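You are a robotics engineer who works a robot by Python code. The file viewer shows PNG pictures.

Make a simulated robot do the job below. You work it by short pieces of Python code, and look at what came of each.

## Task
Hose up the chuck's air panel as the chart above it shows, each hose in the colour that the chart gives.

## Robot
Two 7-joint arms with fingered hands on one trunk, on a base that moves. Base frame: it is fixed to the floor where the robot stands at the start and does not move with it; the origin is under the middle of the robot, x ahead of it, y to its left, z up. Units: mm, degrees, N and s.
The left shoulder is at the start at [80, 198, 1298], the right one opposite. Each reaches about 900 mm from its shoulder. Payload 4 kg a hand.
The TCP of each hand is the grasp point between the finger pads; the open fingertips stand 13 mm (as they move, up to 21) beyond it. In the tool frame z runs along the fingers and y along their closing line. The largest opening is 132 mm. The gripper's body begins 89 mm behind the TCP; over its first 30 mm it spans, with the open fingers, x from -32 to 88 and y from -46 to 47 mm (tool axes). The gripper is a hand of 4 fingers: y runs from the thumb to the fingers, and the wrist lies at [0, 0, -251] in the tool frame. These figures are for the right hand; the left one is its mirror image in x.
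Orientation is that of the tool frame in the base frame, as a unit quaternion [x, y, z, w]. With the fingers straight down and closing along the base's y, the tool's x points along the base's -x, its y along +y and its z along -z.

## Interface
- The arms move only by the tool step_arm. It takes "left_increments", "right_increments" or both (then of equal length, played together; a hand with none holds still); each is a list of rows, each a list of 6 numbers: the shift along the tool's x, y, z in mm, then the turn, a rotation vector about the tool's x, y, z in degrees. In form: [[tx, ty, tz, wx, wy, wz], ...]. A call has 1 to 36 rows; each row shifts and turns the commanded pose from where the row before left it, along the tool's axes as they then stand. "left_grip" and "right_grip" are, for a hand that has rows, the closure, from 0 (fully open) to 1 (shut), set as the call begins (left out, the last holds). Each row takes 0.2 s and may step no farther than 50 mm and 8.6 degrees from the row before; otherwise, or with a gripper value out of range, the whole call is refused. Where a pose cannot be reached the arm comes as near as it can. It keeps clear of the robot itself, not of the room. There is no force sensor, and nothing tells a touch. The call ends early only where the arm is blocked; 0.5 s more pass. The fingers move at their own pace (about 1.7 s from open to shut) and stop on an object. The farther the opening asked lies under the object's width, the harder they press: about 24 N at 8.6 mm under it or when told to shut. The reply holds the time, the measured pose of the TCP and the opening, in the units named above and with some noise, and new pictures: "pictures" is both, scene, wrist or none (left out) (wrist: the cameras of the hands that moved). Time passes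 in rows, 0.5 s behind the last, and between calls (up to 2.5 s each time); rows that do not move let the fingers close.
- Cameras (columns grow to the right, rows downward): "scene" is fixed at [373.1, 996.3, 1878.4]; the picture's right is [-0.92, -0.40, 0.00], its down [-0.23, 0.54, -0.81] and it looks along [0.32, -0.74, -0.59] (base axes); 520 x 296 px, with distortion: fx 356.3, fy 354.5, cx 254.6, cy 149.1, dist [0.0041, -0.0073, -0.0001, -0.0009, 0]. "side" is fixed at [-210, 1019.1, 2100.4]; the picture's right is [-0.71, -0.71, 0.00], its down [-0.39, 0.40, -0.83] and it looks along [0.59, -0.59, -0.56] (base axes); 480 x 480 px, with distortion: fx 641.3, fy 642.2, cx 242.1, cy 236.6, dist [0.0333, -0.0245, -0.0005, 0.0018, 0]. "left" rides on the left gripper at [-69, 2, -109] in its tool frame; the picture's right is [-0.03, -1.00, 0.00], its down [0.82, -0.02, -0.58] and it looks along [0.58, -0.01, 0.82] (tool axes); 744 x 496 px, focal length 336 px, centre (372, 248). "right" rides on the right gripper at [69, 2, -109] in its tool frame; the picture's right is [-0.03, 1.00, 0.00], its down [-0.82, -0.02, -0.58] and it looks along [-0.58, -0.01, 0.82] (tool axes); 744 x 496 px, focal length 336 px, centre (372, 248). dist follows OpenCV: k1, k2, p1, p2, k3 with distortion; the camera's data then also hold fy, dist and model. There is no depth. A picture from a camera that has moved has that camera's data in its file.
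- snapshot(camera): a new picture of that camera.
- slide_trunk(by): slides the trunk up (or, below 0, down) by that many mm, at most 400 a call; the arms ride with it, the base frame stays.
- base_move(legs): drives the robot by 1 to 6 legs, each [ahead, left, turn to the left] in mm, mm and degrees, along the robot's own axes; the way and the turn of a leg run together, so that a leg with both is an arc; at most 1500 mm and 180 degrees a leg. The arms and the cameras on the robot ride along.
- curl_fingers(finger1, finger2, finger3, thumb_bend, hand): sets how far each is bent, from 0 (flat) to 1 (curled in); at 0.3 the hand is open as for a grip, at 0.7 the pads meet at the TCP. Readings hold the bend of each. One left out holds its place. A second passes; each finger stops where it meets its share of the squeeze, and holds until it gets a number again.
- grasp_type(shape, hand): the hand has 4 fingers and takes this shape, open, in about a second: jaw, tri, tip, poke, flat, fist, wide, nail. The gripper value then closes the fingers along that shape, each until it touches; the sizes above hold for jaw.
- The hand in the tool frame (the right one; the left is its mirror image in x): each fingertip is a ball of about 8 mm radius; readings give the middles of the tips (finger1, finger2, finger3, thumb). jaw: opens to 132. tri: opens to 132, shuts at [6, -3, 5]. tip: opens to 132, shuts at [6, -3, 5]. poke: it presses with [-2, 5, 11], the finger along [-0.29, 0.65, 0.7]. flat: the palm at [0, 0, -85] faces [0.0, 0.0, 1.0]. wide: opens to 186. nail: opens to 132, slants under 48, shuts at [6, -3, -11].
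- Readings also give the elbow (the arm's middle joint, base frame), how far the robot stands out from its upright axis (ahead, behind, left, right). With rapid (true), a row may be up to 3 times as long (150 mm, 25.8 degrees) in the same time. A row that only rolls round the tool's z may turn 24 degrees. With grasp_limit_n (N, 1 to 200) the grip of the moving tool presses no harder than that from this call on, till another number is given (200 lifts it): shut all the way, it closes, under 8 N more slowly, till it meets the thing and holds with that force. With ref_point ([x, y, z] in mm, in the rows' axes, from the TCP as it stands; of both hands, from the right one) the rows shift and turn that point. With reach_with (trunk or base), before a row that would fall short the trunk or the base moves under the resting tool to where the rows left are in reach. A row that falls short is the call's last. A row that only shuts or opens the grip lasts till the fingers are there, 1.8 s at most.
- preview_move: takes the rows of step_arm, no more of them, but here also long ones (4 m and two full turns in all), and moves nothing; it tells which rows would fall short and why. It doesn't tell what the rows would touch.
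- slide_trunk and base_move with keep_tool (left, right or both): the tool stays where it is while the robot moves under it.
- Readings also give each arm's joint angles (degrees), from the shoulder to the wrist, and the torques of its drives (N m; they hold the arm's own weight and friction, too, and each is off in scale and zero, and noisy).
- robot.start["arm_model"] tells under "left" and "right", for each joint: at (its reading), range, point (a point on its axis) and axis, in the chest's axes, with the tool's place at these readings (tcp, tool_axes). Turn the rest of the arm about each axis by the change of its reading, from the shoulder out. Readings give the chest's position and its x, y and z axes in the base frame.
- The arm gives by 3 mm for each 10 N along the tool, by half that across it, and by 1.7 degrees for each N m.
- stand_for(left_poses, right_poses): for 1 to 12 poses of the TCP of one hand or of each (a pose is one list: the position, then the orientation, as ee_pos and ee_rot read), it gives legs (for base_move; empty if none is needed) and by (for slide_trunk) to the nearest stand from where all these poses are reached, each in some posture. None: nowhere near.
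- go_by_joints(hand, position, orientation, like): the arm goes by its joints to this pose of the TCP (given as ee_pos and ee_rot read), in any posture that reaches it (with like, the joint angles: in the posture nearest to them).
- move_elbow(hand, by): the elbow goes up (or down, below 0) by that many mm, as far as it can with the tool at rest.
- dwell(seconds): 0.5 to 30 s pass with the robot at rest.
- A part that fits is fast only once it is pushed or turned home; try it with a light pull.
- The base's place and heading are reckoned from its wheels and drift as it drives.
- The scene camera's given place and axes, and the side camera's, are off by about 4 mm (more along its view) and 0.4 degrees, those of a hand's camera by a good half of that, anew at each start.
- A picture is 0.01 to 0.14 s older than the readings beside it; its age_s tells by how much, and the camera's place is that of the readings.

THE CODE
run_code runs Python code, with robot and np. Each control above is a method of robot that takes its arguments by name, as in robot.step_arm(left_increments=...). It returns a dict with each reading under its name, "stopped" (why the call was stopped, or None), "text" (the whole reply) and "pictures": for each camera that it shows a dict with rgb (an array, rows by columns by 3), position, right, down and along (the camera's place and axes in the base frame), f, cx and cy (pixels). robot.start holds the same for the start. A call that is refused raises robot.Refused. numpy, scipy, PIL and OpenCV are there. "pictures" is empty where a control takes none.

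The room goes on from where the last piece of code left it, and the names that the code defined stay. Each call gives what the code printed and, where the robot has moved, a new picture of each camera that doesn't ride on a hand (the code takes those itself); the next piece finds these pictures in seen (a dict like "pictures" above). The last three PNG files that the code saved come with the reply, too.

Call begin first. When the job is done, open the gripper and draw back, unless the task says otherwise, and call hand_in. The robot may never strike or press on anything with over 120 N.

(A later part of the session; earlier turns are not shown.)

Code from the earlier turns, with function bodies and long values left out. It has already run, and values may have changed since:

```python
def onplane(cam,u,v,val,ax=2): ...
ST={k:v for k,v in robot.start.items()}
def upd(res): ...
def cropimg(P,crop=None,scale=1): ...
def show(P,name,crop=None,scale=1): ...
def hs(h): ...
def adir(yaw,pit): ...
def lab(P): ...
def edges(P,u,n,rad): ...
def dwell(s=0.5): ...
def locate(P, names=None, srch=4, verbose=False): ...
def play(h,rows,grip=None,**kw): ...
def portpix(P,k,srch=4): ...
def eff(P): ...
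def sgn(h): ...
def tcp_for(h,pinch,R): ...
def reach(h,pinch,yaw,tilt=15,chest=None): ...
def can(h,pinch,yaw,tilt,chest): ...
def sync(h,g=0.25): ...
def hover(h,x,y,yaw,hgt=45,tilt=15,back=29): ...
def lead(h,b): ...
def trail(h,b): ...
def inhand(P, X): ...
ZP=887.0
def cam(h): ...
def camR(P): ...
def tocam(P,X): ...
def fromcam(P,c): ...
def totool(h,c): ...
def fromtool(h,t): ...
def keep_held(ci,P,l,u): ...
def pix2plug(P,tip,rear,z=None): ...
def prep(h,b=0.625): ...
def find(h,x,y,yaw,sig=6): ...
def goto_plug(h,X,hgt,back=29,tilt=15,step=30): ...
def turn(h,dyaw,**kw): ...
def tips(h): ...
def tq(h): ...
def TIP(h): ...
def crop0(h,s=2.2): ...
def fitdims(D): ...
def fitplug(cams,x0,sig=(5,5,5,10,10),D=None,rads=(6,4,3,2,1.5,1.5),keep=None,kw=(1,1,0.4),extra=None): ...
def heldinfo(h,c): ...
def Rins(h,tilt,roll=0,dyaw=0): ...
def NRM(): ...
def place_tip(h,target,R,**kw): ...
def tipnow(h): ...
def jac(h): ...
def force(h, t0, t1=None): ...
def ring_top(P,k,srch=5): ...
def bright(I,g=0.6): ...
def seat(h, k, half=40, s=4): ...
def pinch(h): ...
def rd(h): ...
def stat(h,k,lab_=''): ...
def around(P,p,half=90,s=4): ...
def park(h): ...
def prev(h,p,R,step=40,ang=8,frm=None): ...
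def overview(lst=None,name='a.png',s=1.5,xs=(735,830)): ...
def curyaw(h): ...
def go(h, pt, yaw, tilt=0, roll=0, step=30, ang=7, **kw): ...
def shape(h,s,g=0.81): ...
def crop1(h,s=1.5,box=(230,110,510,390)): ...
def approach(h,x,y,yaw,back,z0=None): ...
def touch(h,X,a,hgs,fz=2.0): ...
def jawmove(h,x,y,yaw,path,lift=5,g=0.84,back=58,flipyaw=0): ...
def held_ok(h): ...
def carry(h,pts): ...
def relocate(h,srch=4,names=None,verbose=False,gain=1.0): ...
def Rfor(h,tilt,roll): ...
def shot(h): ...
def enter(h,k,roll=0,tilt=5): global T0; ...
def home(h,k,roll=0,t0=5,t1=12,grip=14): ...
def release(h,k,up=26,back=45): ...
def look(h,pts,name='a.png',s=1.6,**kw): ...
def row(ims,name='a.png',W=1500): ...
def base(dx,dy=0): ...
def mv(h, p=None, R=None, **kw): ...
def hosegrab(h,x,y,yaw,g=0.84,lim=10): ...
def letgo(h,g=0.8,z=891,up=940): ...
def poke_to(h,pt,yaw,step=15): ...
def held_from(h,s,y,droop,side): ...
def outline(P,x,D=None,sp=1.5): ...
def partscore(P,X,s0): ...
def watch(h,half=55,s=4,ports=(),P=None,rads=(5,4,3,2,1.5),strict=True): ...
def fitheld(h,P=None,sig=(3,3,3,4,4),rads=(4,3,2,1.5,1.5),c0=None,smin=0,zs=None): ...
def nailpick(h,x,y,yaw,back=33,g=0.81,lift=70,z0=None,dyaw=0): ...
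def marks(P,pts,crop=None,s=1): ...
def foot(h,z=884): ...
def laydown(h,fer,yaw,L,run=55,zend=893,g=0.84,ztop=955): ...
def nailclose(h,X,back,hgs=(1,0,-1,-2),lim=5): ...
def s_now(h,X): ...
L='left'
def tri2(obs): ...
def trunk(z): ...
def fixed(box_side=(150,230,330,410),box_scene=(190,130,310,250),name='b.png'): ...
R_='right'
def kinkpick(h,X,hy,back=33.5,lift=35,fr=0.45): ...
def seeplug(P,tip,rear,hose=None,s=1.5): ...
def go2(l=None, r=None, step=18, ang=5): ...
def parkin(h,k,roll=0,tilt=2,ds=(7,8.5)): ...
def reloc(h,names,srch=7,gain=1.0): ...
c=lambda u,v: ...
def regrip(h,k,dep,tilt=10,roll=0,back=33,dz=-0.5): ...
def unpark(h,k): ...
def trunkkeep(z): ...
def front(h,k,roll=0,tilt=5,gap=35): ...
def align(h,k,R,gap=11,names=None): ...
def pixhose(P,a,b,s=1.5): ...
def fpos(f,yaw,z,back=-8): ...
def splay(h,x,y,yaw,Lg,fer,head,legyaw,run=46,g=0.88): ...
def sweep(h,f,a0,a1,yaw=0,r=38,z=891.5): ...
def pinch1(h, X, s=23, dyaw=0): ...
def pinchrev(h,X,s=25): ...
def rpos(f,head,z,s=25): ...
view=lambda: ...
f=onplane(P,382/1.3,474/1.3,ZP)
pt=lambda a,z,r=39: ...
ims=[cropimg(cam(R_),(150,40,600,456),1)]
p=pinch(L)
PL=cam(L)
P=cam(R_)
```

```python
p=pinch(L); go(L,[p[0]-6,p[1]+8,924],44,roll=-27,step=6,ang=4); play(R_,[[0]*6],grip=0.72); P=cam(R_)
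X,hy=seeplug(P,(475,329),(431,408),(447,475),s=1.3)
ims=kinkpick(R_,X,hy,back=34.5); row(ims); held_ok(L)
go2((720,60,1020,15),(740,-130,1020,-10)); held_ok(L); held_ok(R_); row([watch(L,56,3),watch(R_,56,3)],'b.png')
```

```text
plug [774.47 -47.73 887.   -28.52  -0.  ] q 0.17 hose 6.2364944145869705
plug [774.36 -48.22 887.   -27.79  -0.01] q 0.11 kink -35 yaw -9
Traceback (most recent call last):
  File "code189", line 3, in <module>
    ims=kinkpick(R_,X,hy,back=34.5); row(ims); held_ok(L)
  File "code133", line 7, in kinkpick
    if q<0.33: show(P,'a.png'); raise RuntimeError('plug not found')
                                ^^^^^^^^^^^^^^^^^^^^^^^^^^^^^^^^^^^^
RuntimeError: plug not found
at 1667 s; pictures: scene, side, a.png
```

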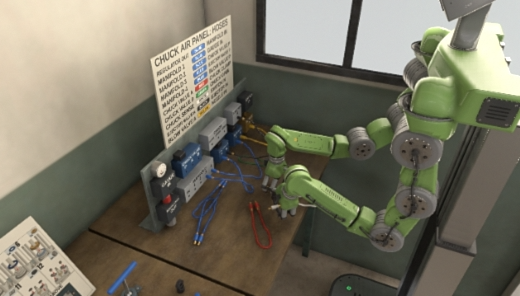

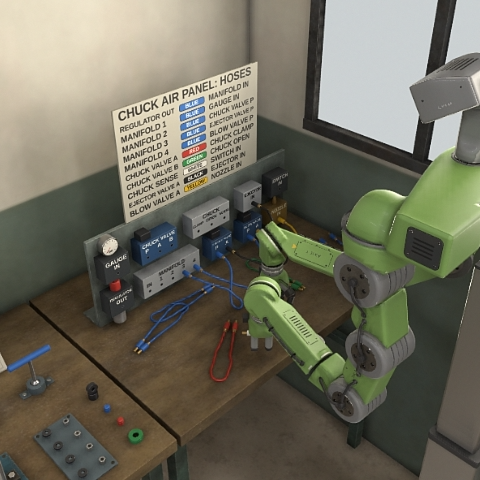

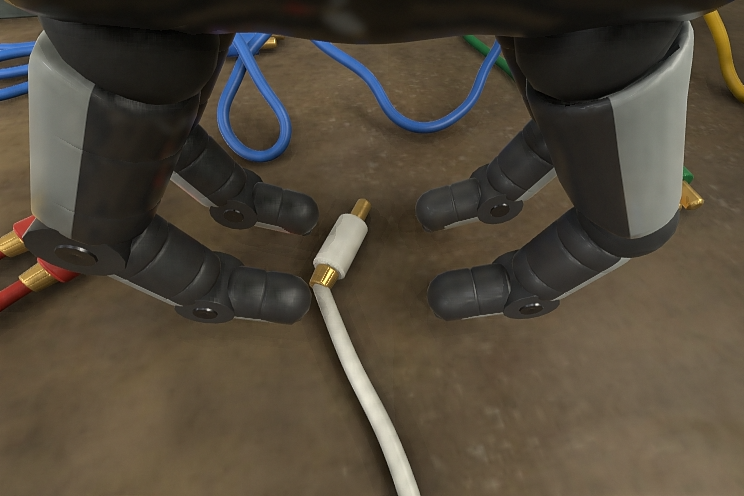

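```python
P=cam(R_); X,hy=seeplug(P,(364,201),(319,285),(345,350),s=1)
ims=kinkpick(R_,X,hy,back=34.5); row(ims); held_ok(L)
go2((720,70,1020,15),(740,-120,1020,-10)); held_ok(L); held_ok(R_); row([watch(L,56,3),watch(R_,56,3)],'b.png')
```

```text
plug [766.01 -32.04 887.03 -32.28  -0.01] q 0.84 hose 13.594282863907011
plug [767.08 -32.05 887.07 -32.21  -0.02] q 0.82 kink -46 yaw -7
down at 0 [np.float64(-0.8), np.float64(-3.3)]
held q 0.89 s 32.1 y 0.1 z -10.0 droop 1.2 side 1.6
held q 0.99 s 31.8 y 0.1 z -10.1 droop 0.6 side 1.7
[  6.9  12.6 -13.1 -11. ]
held q 0.98 s 33.4 y -0.5 z -9.9 droop -0.1 side 1.8
held q 0.97 s 31.5 y -0.0 z -10.2 droop 1.2 side 2.7
at 1677 s; pictures: scene, side, c.png, a.png, b.png
```

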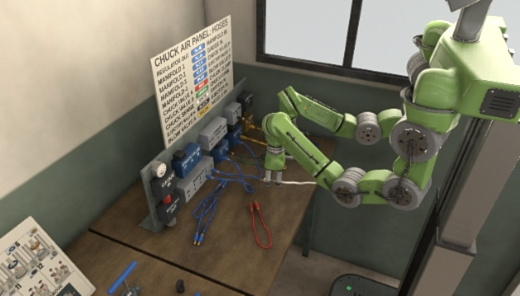

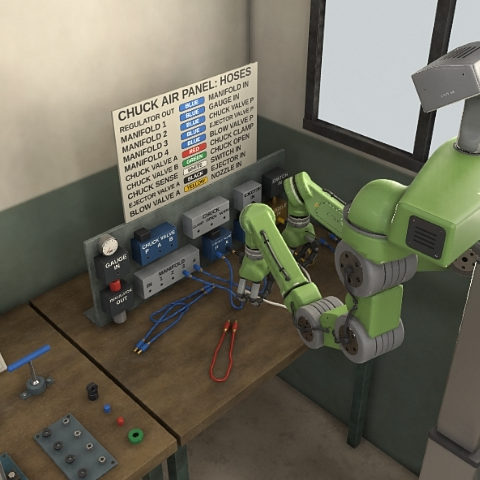

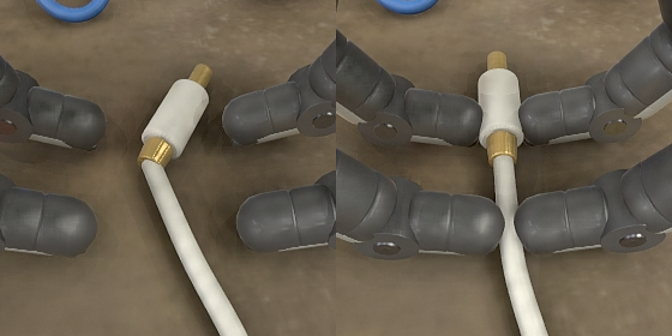

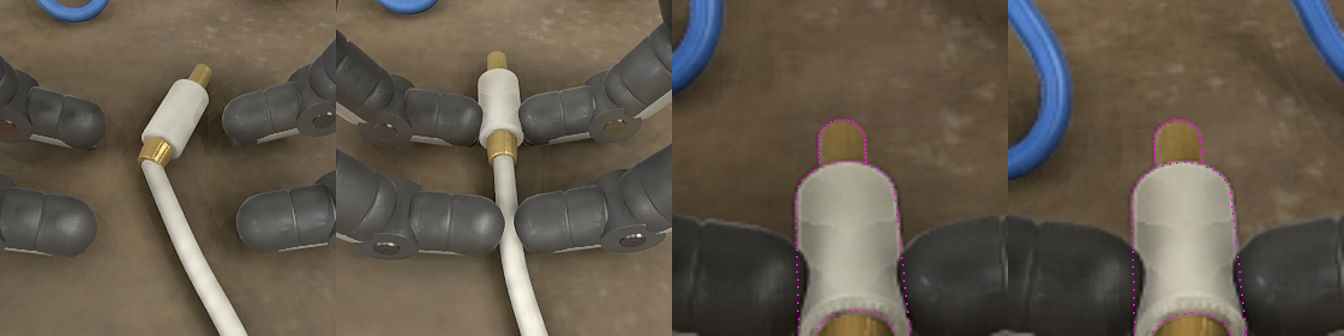

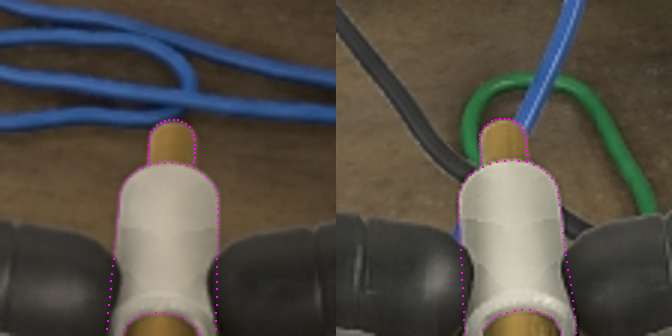

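```python
go2((760,0,1110,0,5),(760,-230,1110,0,5)); go2((765,-90,1110,0,5),(765,-325,1110,0,5)); base(102,5); held_ok(L); held_ok(R_); print(pinch(L),pinch(R_))
go2((885,-90,1095,0,2),(885,-335,1100,0,3))
im=front(L,'SE',tilt=2); ims=enter(L,'SE',tilt=2); row([im]+ims); row([cropimg(cam(L),None,1),cropimg(cam(R_),None,1)],'b.png')
```

```text
base [311.6, -16.0, 0.1] chest [318.3, -16.7, 1406.3]
[ 866.48  -85.03 1108.25] [ 867.47 -321.38 1108.99]
ports 3 shift [-0.86 -3.62 -0.29]
held q 0.99 s 33.0 y -0.6 z -10.2 droop -0.1 side 2.4
align SE [([-2.1, -0.6, 0.8], 4), ([-0.1, 0.1, -0.2], 4), ([-0.2, 0.6, -0.5], 4)]
held q 1.00 s 33.2 y -0.6 z -10.0 droop 0.2 side 2.5
tip moved in hand [0.14 0.07 0.37]
cmd 2 depth 3.2 F [0.63 0.05 0.07]
cmd 5 depth 5.7 F [ 3.26 -0.19  0.33]
at 1692 s; pictures: scene, side, a.png, b.png
```

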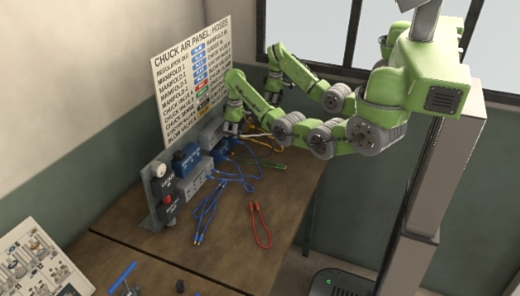

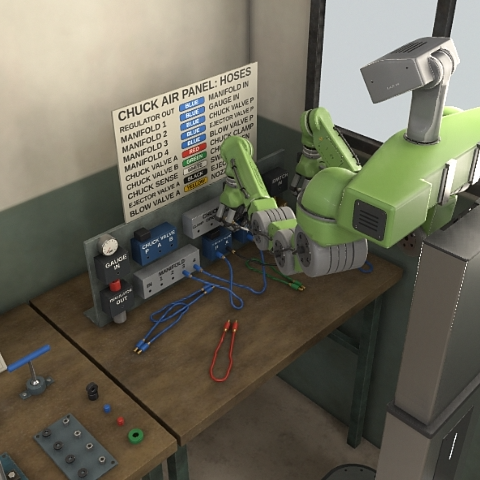

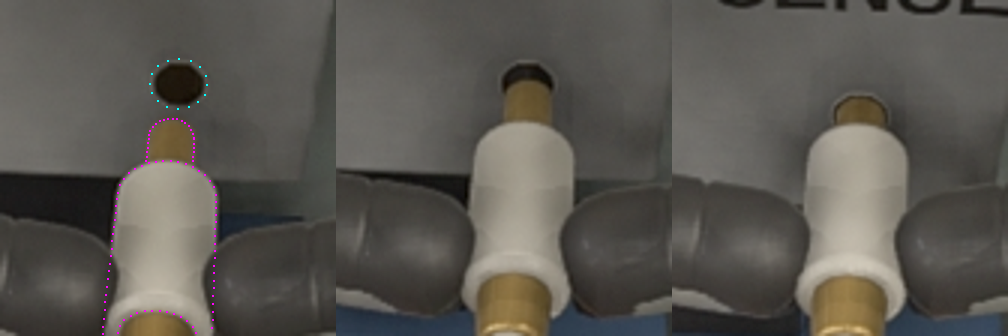

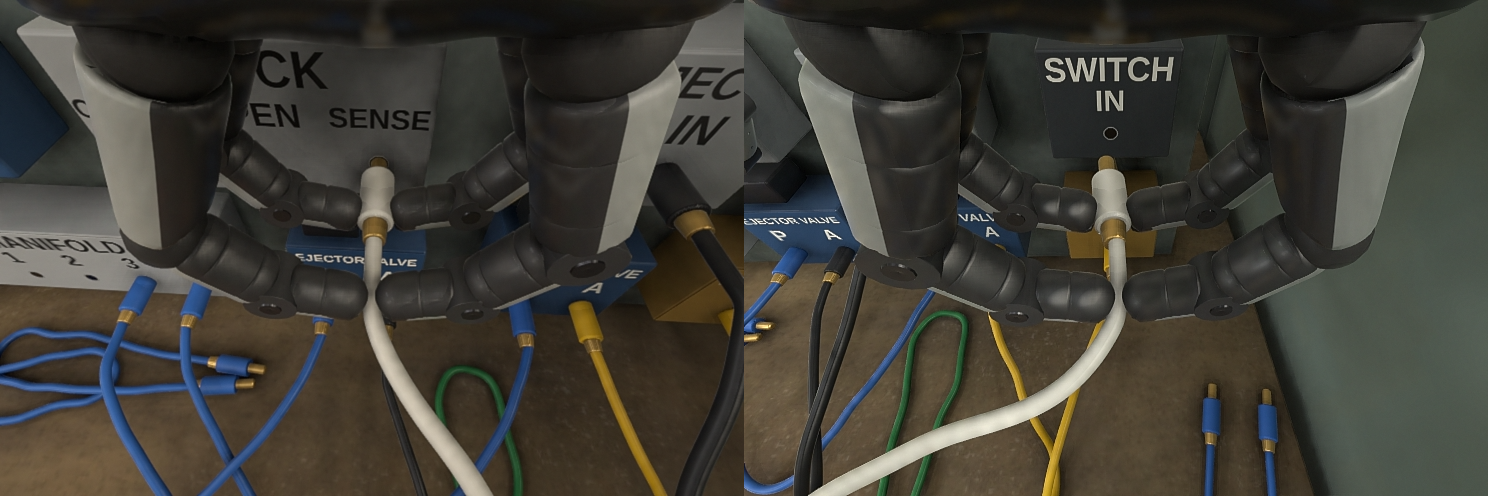

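```python
ims=home(L,'SE',t0=2,t1=5); row(ims)
```

```text
push ['7:6.7/3N', '9:8.8/4N', '11:10.3/4N', '13:10.5/6N', '15:11.0/8N', '17:10.8/10N', '19:16.9/10N', '21:17.2/13N']
pull ['15:16.3/3N', '11:14.3/-2N', '9:14.0/-4N', '7:12.1/-6N', '13.5:12.4/1N']
at 1700 s; pictures: scene, side, a.png
```

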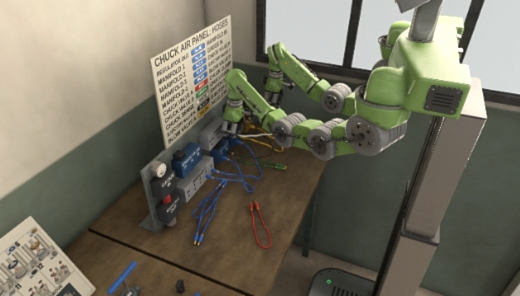

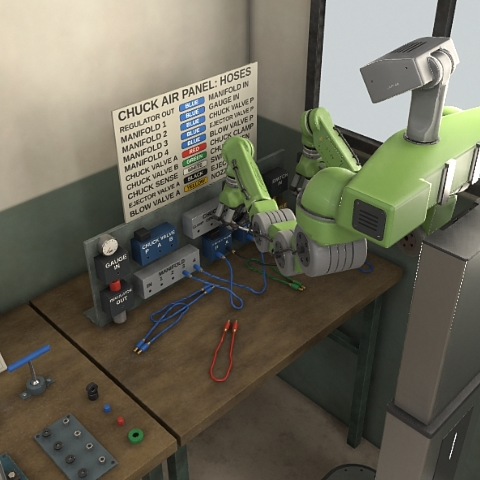

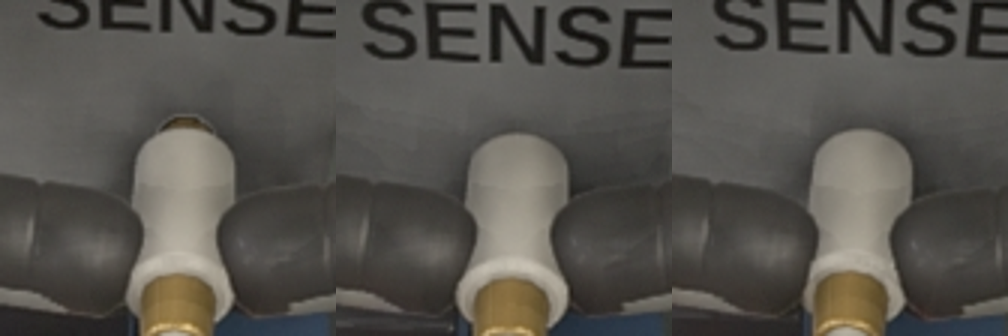

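```python
P,im=release(L,'SE'); go(L,[880,0,1120],0,tilt=5,step=25); go(L,[850,200,1110],0,tilt=10,step=40)
im2=front(R_,'SW',tilt=2); ims=enter(R_,'SW',tilt=2); row([im,im2]+ims); show(cam(R_),'b.png')
```

```text
left at [ 942.6  -89.3 1083.8] err [ 2.35  4.43 -0.31] [0.01 0.19 0.44] w 25.8 q [-28.  52.  12.  51. 121. 143.  63.]
left at [ 896.1  -89.9 1097.6] err [0.85 3.45 1.49] [0.01 0.07 0.44] w 25.8 q [-30.  37.  28.  55. 109. 157.  53.]
SE seated depth 11.8 q 0.75 ports 5
ports 1 shift [-1.13 -2.68 -1.06]
held q 0.93 s 31.2 y 0.1 z -10.4 droop 1.8 side 2.9
align SW [([0.1, -0.2, 0.1], 1), ([-0.2, 0.0, -0.3], 1), ([-0.1, 0.2, -0.2], 1)]
held q 0.96 s 31.5 y 0.0 z -10.1 droop 1.8 side 3.1
tip moved in hand [-0.33  0.06  0.26]
right at [ 930.  -334.2 1060.2] err [1.04 3.11 1.28] [ 0.05 -0.3   0.16] w 6.5 q [ 13.  24.  46.  41. 126. 142.  26.]
cmd 2 depth 3.3 F [0.1  0.29 0.42]
cmd 5 depth 6.2 F [2.73 0.36 0.39]
at 1713 s; pictures: scene, side, a.png, b.png
```

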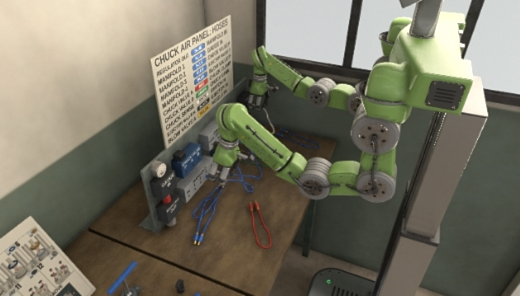

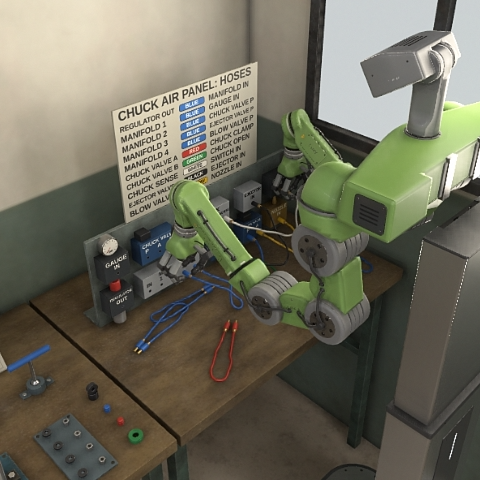

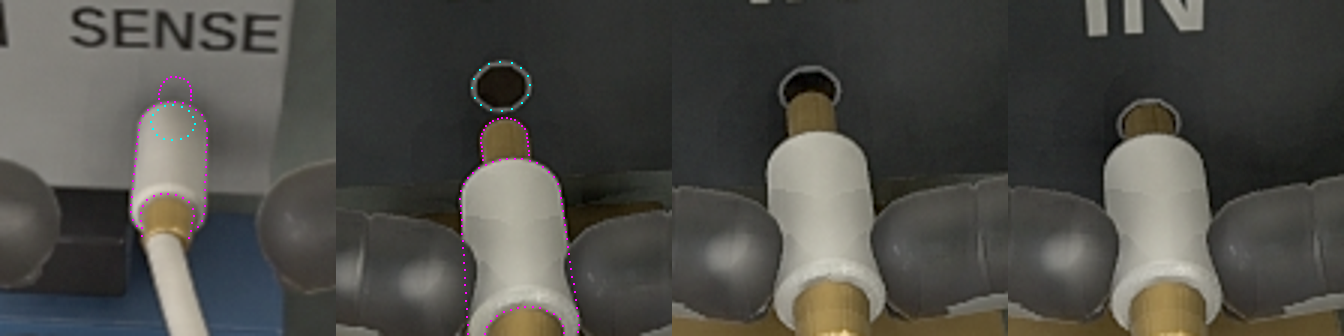

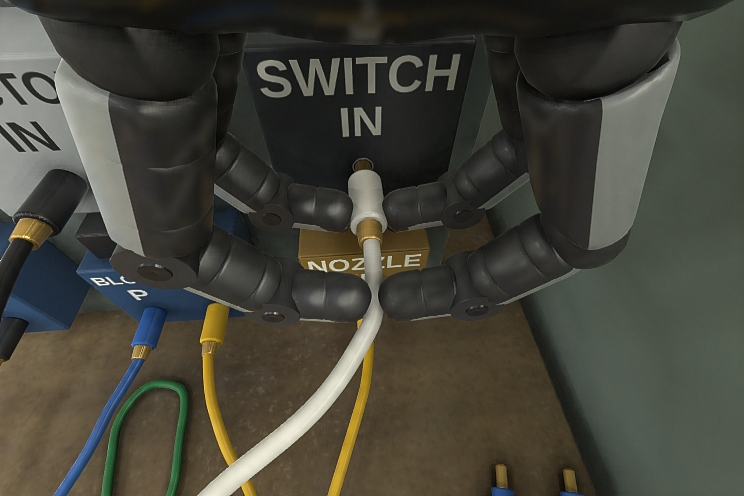

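```python
ims=home(R_,'SW',t0=2,t1=5); row(ims)
```

```text
push ['7:6.8/5N', '9:7.5/6N', '11:9.8/5N', '13:11.3/8N', '15:12.3/11N', '17:14.2/14N', '19:16.2/10N']
pull ['15:15.8/1N', '11:16.7/-7N', '13.5:16.8/-1N']
at 1720 s; pictures: scene, side, a.png
```

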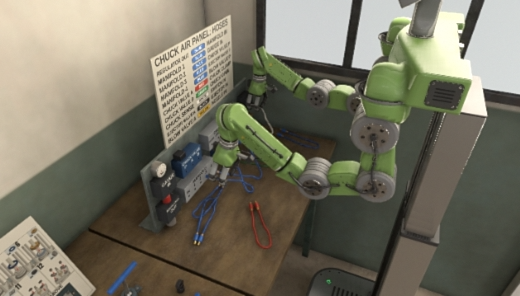

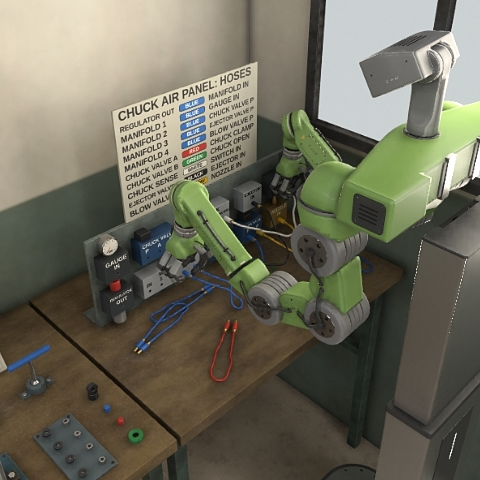

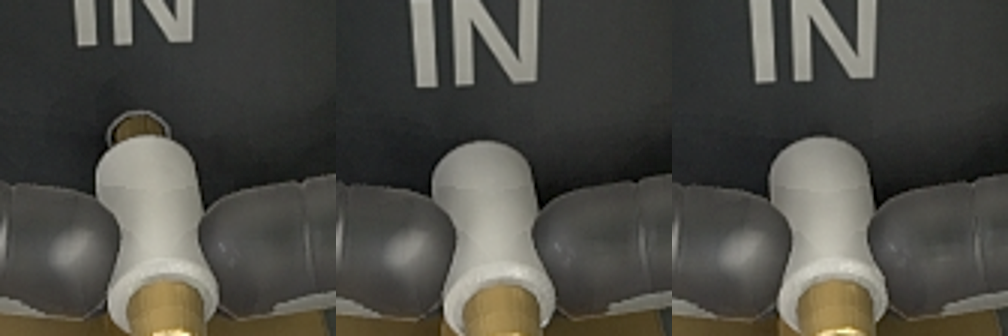

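```python
P,im=release(R_,'SW'); go(R_,[890,-300,1140],0,tilt=8,step=20); trunk(1425); Pn=cam(R_)
base(-110,60); Pm=cam(R_); row([im,cropimg(Pn,None,1),cropimg(Pm,None,1)],'b.png',W=1900); print(pinch(R_),pinch(L))
```

```text
right at [ 894.6 -331.8 1099.3] err [-0.18  5.13  3.26] [ 0.03 -0.28  0.16] w 25.0 q [ 14.  12.  63.  45. 118. 152.  17.]
SW seated depth 15.1 q 0.78 ports 0
chest [315.7, -14.8, 1422.0]
base [202.4, 45.4, 0.4] chest [201.9, 42.8, 1421.9]
[ 776.46 -239.11 1159.09] [ 737.17  262.05 1127.95]
at 1727 s; pictures: scene, side, b.png
```

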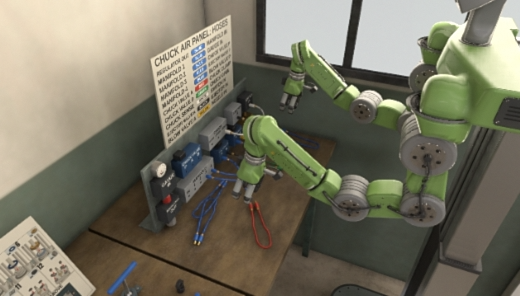

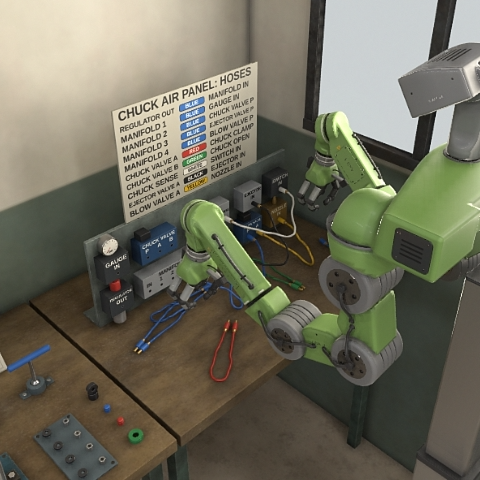

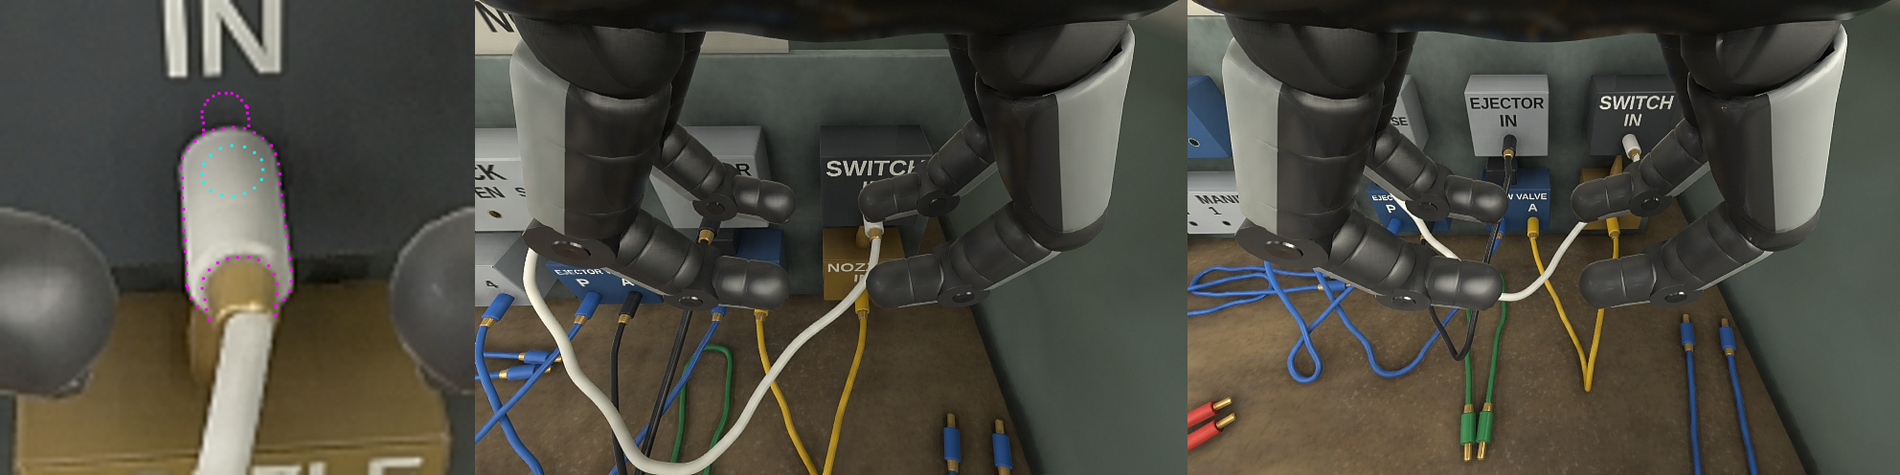

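```python
go(R_,[690,-300,1190],0,tilt=25,step=30); go(L,[770,300,1090],60,step=30,ang=8)
base(85,10); trunk(1360); print(pinch(R_),pinch(L))
shape(L,'jaw',0.88); go(L,[880,270,985],100,step=25); P=cam(L); show(P,'a.png',scale=1.5)
```

```text
Traceback (most recent call last):
  File "code196", line 1, in <module>
    go(R_,[690,-300,1190],0,tilt=25,step=30); go(L,[770,300,1090],60,step=30,ang=8)
    ~~^^^^^^^^^^^^^^^^^^^^^^^^^^^^^^^^^^^^^^
  File "code59", line 11, in go
    mv(h,tcp_for(h,c0+(pt-c0)*f,R),R,step=step,ang=ang,**kw)
    ~~^^^^^^^^^^^^^^^^^^^^^^^^^^^^^^^^^^^^^^^^^^^^^^^^^^^^^^
  File "code72", line 15, in mv
    if out and d<372 and d<np.linalg.norm(w0-sh): raise RuntimeError('too near the trunk: wrist %.0f from shoulder'%d)
                                                  ^^^^^^^^^^^^^^^^^^^^^^^^^^^^^^^^^^^^^^^^^^^^^^^^^^^^^^^^^^^^^^^^^^^^
RuntimeError: too near the trunk: wrist 325 from shoulder
at 1727 s; pictures: none, as the robot has not moved
```

```python
go(R_,[780,-260,1185],0,tilt=15,step=30); go(L,[790,290,1090],60,step=30,ang=8)
base(85,10); trunk(1365); print(pinch(R_),pinch(L))
shape(L,'jaw',0.88); go(L,[880,270,985],100,step=25); P=cam(L); show(P,'a.png',scale=1.5)
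```

```text
base [286.7, 50.7, 0.6] chest [293.6, 53.6, 1432.9]
chest [289.7, 52.4, 1368.2]
[ 864.28 -250.72 1119.87] [ 876.44  298.66 1024.  ]
at 1739 s; pictures: scene, side, a.png
```

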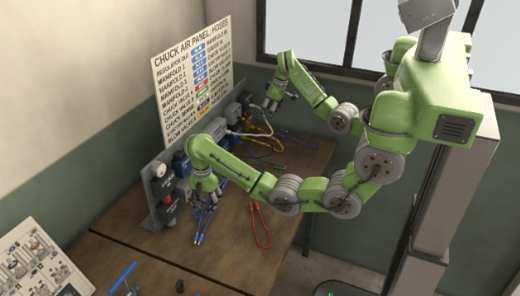

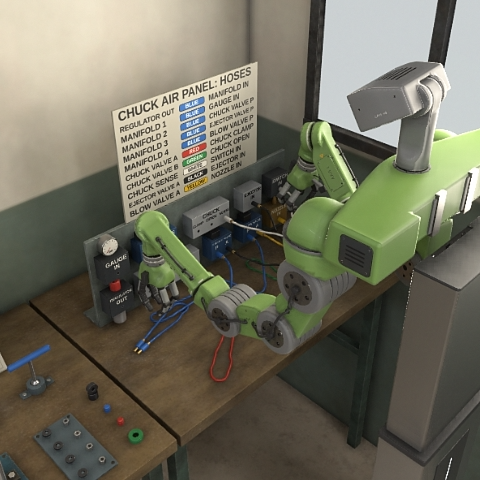

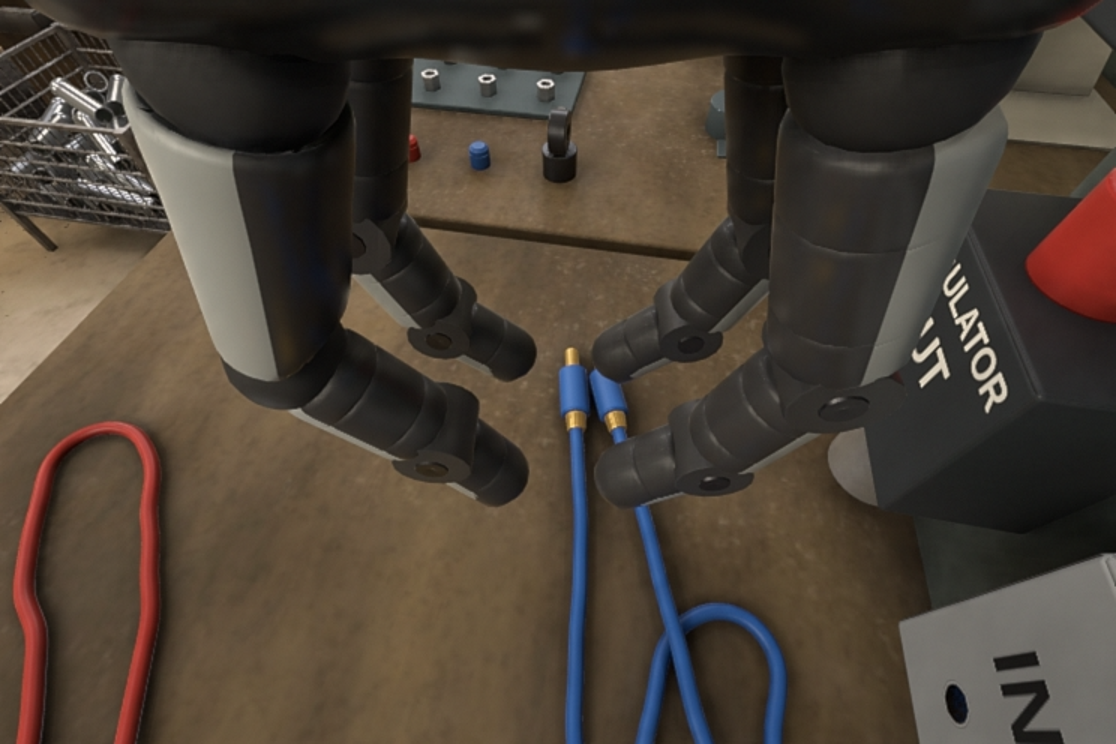

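```python
x,y,yw=pixhose(P,(579,505),(578,600)); o=3*adir(yw+90,0)
ims=hosegrab(L,x+o[0],y+o[1],yw,g=0.88); print(tips(L)[:,1])
go(L,[x-40,y+75,915],yw,step=12); ims.append(crop1(L,1.2)); row(ims)
S,C=fixed((110,250,290,430),(160,160,280,280))
```

```text
[888.42 264.17 883.  ] 98.98626515582643
down at 2.0 Fz -3.2
[ 6.4  6.8 -8.3 -5.6]
at 1749 s; pictures: scene, side, a.png, b.png
```

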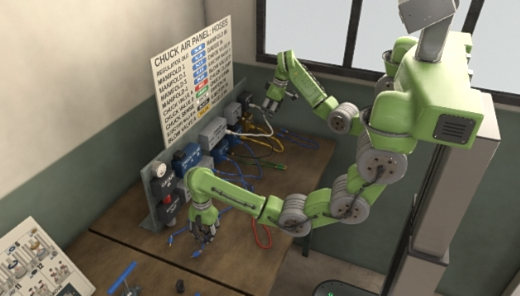

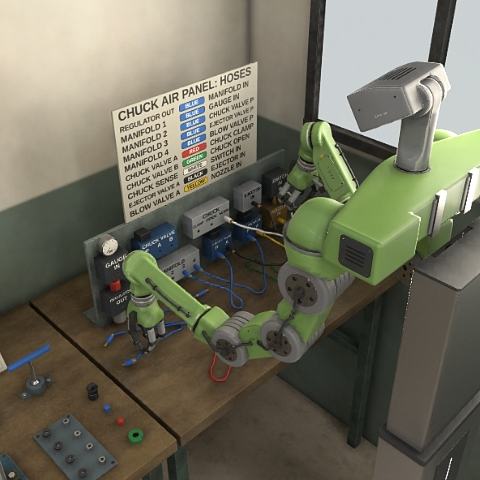

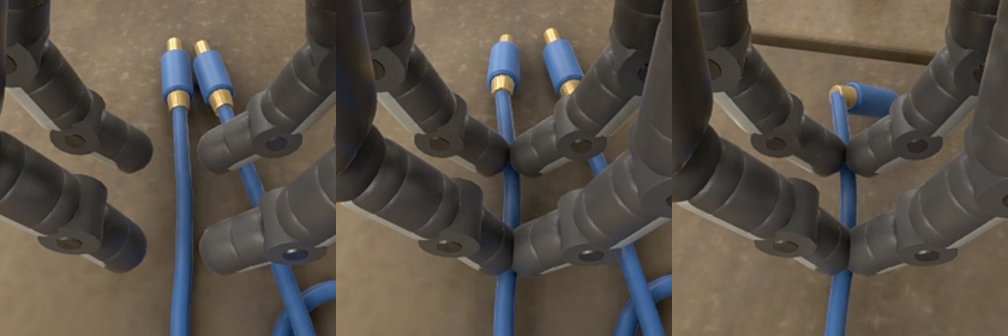

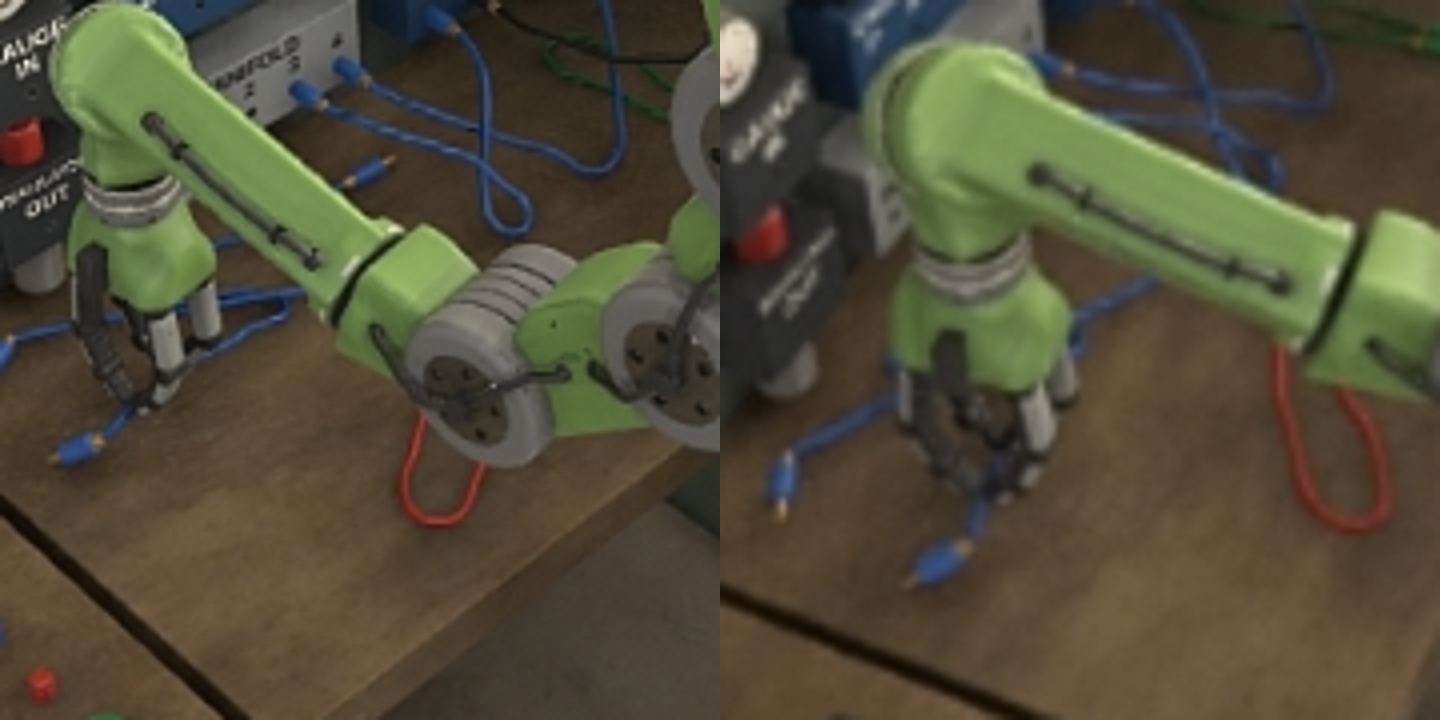

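```python
go(L,[810,335,990],90,step=12); trunk(1425); S,C=fixed((110,230,290,410),(160,140,280,260),name='a.png')
go(L,[770,310,1120],70,step=12); dwell(0.5); S,C=fixed((110,230,290,410),(160,140,280,260))
```

```text
chest [289.1, 52.3, 1425.8]
Traceback (most recent call last):
  File "code199", line 2, in <module>
    go(L,[770,310,1120],70,step=12); dwell(0.5); S,C=fixed((110,230,290,410),(160,140,280,260))
    ~~^^^^^^^^^^^^^^^^^^^^^^^^^^^^^
  File "code59", line 11, in go
    mv(h,tcp_for(h,c0+(pt-c0)*f,R),R,step=step,ang=ang,**kw)
    ~~^^^^^^^^^^^^^^^^^^^^^^^^^^^^^^^^^^^^^^^^^^^^^^^^^^^^^^
  File "code72", line 16, in mv
    return mv_old(h,p,R,**kw)
  File "code58", line 7, in mv
    if 'fall short' in r_['text']: raise RuntimeError('preview: '+r_['text'].split('\n')[0]+' | to '+str(p))
                                   ^^^^^^^^^^^^^^^^^^^^^^^^^^^^^^^^^^^^^^^^^^^^^^^^^^^^^^^^^^^^^^^^^^^^^^^^^
RuntimeError: preview: left hand would fall short: row 9 (row 9: joint 3, 6 at its end (1 is at the shoulder); short by 5.0 mm and 1.0 degrees; no clear posture reaches the last pose from here; it does with the base -71.0 mm ahead and 71.0 to the left; it does with the tool turned by [14.0, -5.0, 0.0] degrees about the base axes; with reach_with the robot looks for a place from which the rows are in reach) | to [ 763.84  293.09 1125.  ]
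at 1753 s; pictures: scene, side, a.png
```

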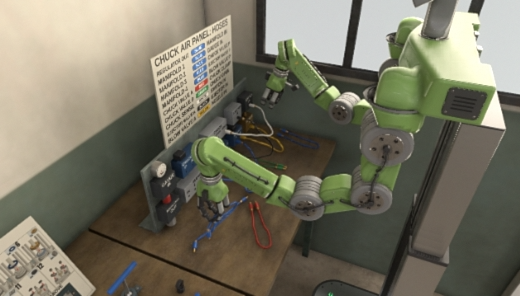

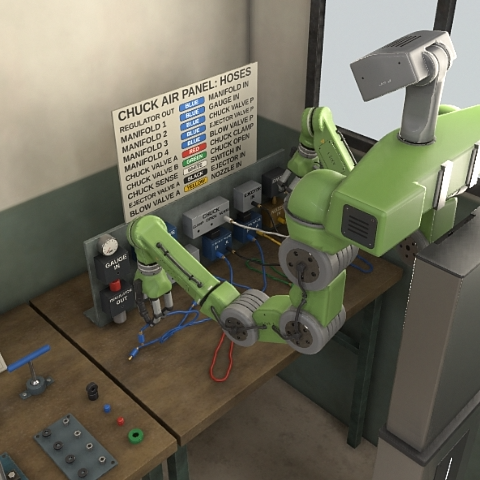

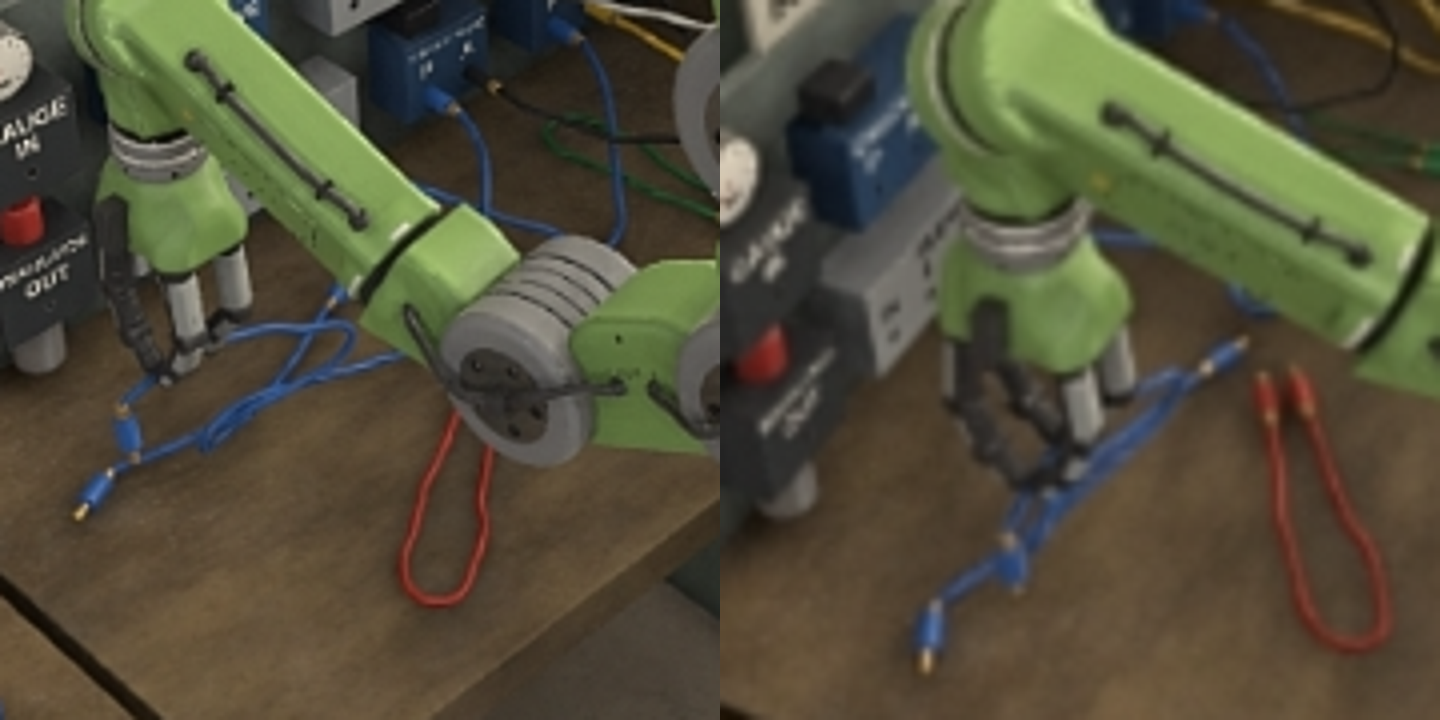

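```python
print(pinch(L)); base(-70,0); go(L,[800,300,1110],85,step=12); S,C=fixed((110,230,290,410),(160,140,280,260),name='a.png')
go(L,[815,270,1190],80,tilt=10,step=12); dwell(0.5); S,C=fixed((110,230,290,410),(160,140,280,260)); print(tips(L)[:,1])
```

```text
[ 810.58  335.3  1032.13]
base [217.7, 52.6, 0.3] chest [211.9, 53.1, 1425.7]
left at [ 804.   283.1 1114.6] err [ 5.57  1.03 -0.4 ] [-0.08  0.08  0.22] w 0.0 q [  4.  15.  62.  38. 114. 155. 106.]
left at [ 815.2  251.1 1190.2] err [ 3.43 -0.59 -1.6 ] [ 0.09 -0.12  0.13] w 0.0 q [ -5.  21.  77.  19. 103. 155. 104.]
[ 6.4  6.8 -7.6 -5.6]
at 1763 s; pictures: scene, side, a.png, b.png
```

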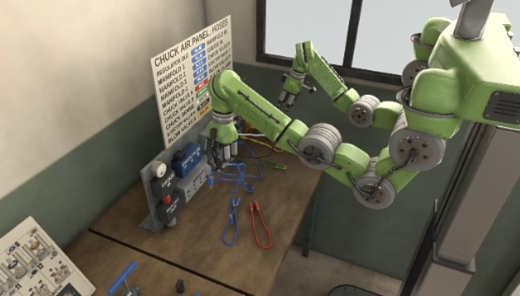

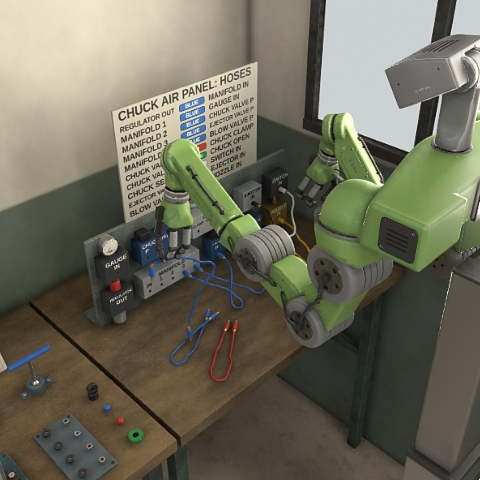

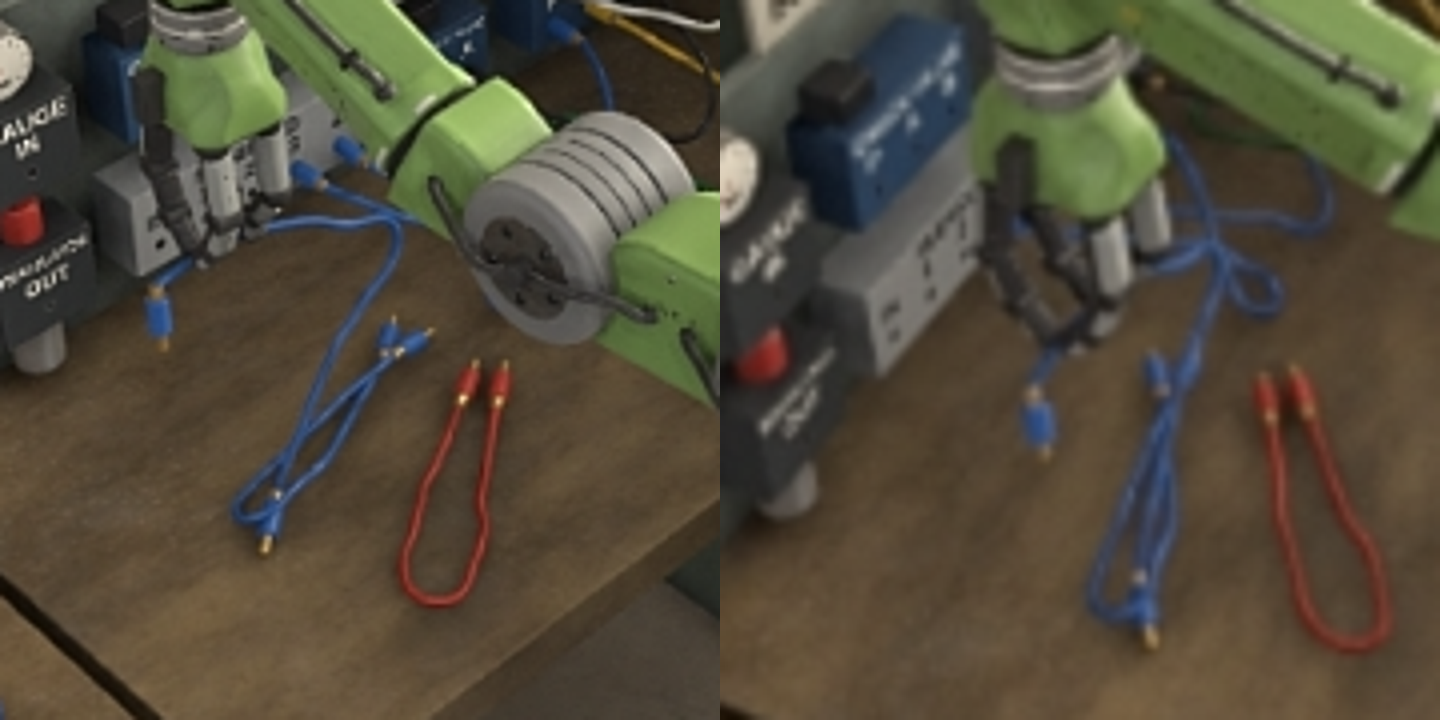

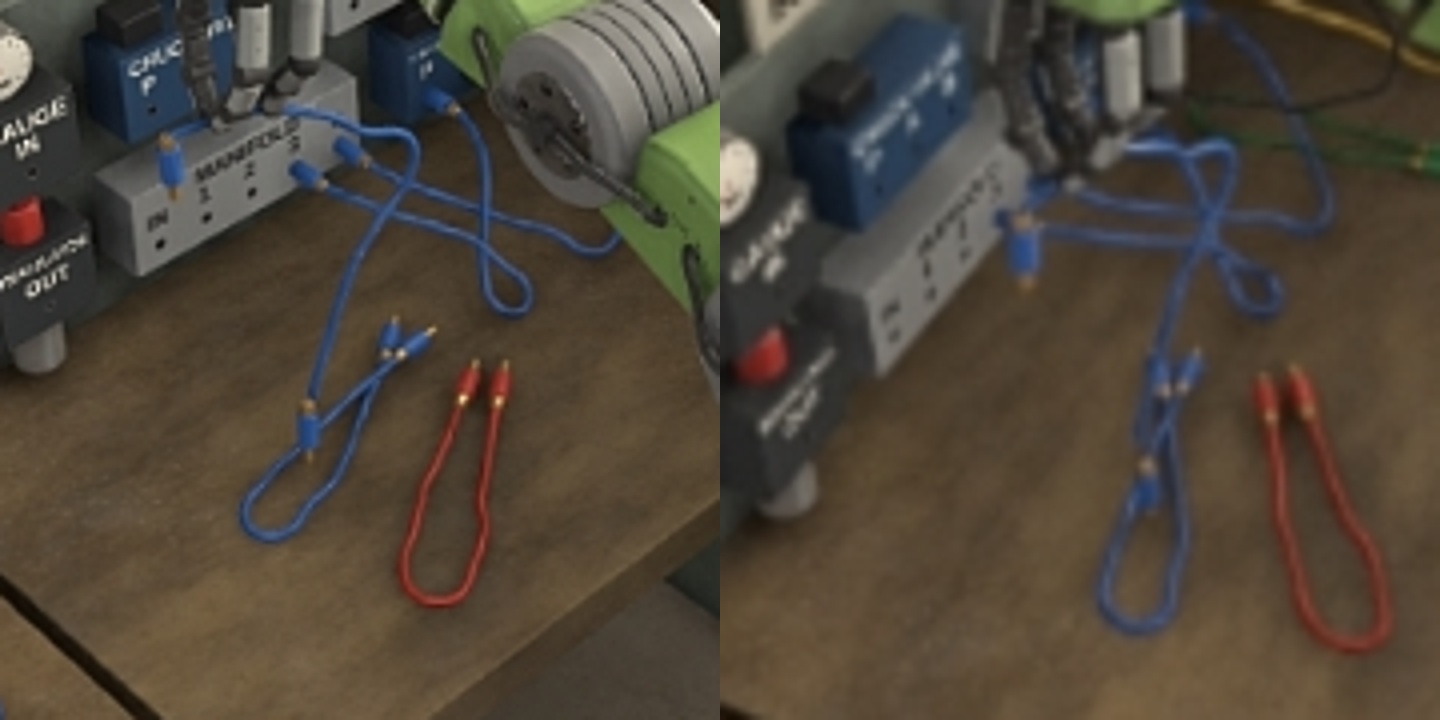

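```python
def trifix(S,C,a,b,bs,bc):
    ks=720/(bs[2]-bs[0]); kc=720/(bc[2]-bc[0])
    return tri2([(S,bs[0]+a[0]/ks,bs[1]+a[1]/ks),(C,bc[0]+(b[0]-720)/kc,bc[1]+b[1]/kc)])
bs,bc=(110,230,290,410),(160,140,280,260)
print(trifix(S,C,(309,460),(1146,515),bs,bc),trifix(S,C,(176,198),(1026,292),bs,bc),pinch(L))
go(R_,[760,-330,1170],0,tilt=15,step=30)
go(L,[790,120,1190],45,tilt=8,step=14,ang=4); base(0,-55); go(L,[800,-75,1190],15,tilt=8,step=14,ang=4); dwell(1)
bs,bc=(190,190,370,370),(220,100,340,220); S,C=fixed(bs,bc); print(pinch(R_))
```

```text
[809.79 207.18 872.33] [ 829.87  284.92 1123.54] [ 816.02  269.83 1189.53]
right at [ 751.3 -328.8 1152.2] err [ 5.97  1.2  -3.  ] [ 0.03 -0.06 -0.23] w 25.0 q [ 26.  -3.  73.  57. 126. 149.   8.]
left at [ 779.9  104.4 1191.2] err [ 3.   -2.5  -1.25] [-0.18  0.23 -0.09] w 0.0 q [-20.  14.  84.  21. 108. 153.  87.]
base [220.2, -0.1, 0.0] chest [219.9, -11.6, 1432.1]
left at [ 784.   -77.  1195.6] err [1.89 2.79 3.15] [-0.36 -0.03  0.07] w 0.0 q [-32.  28.  68.  21. 117. 145.  77.]
[ 763.28 -390.64 1168.93]
at 1777 s; pictures: scene, side, b.png
```

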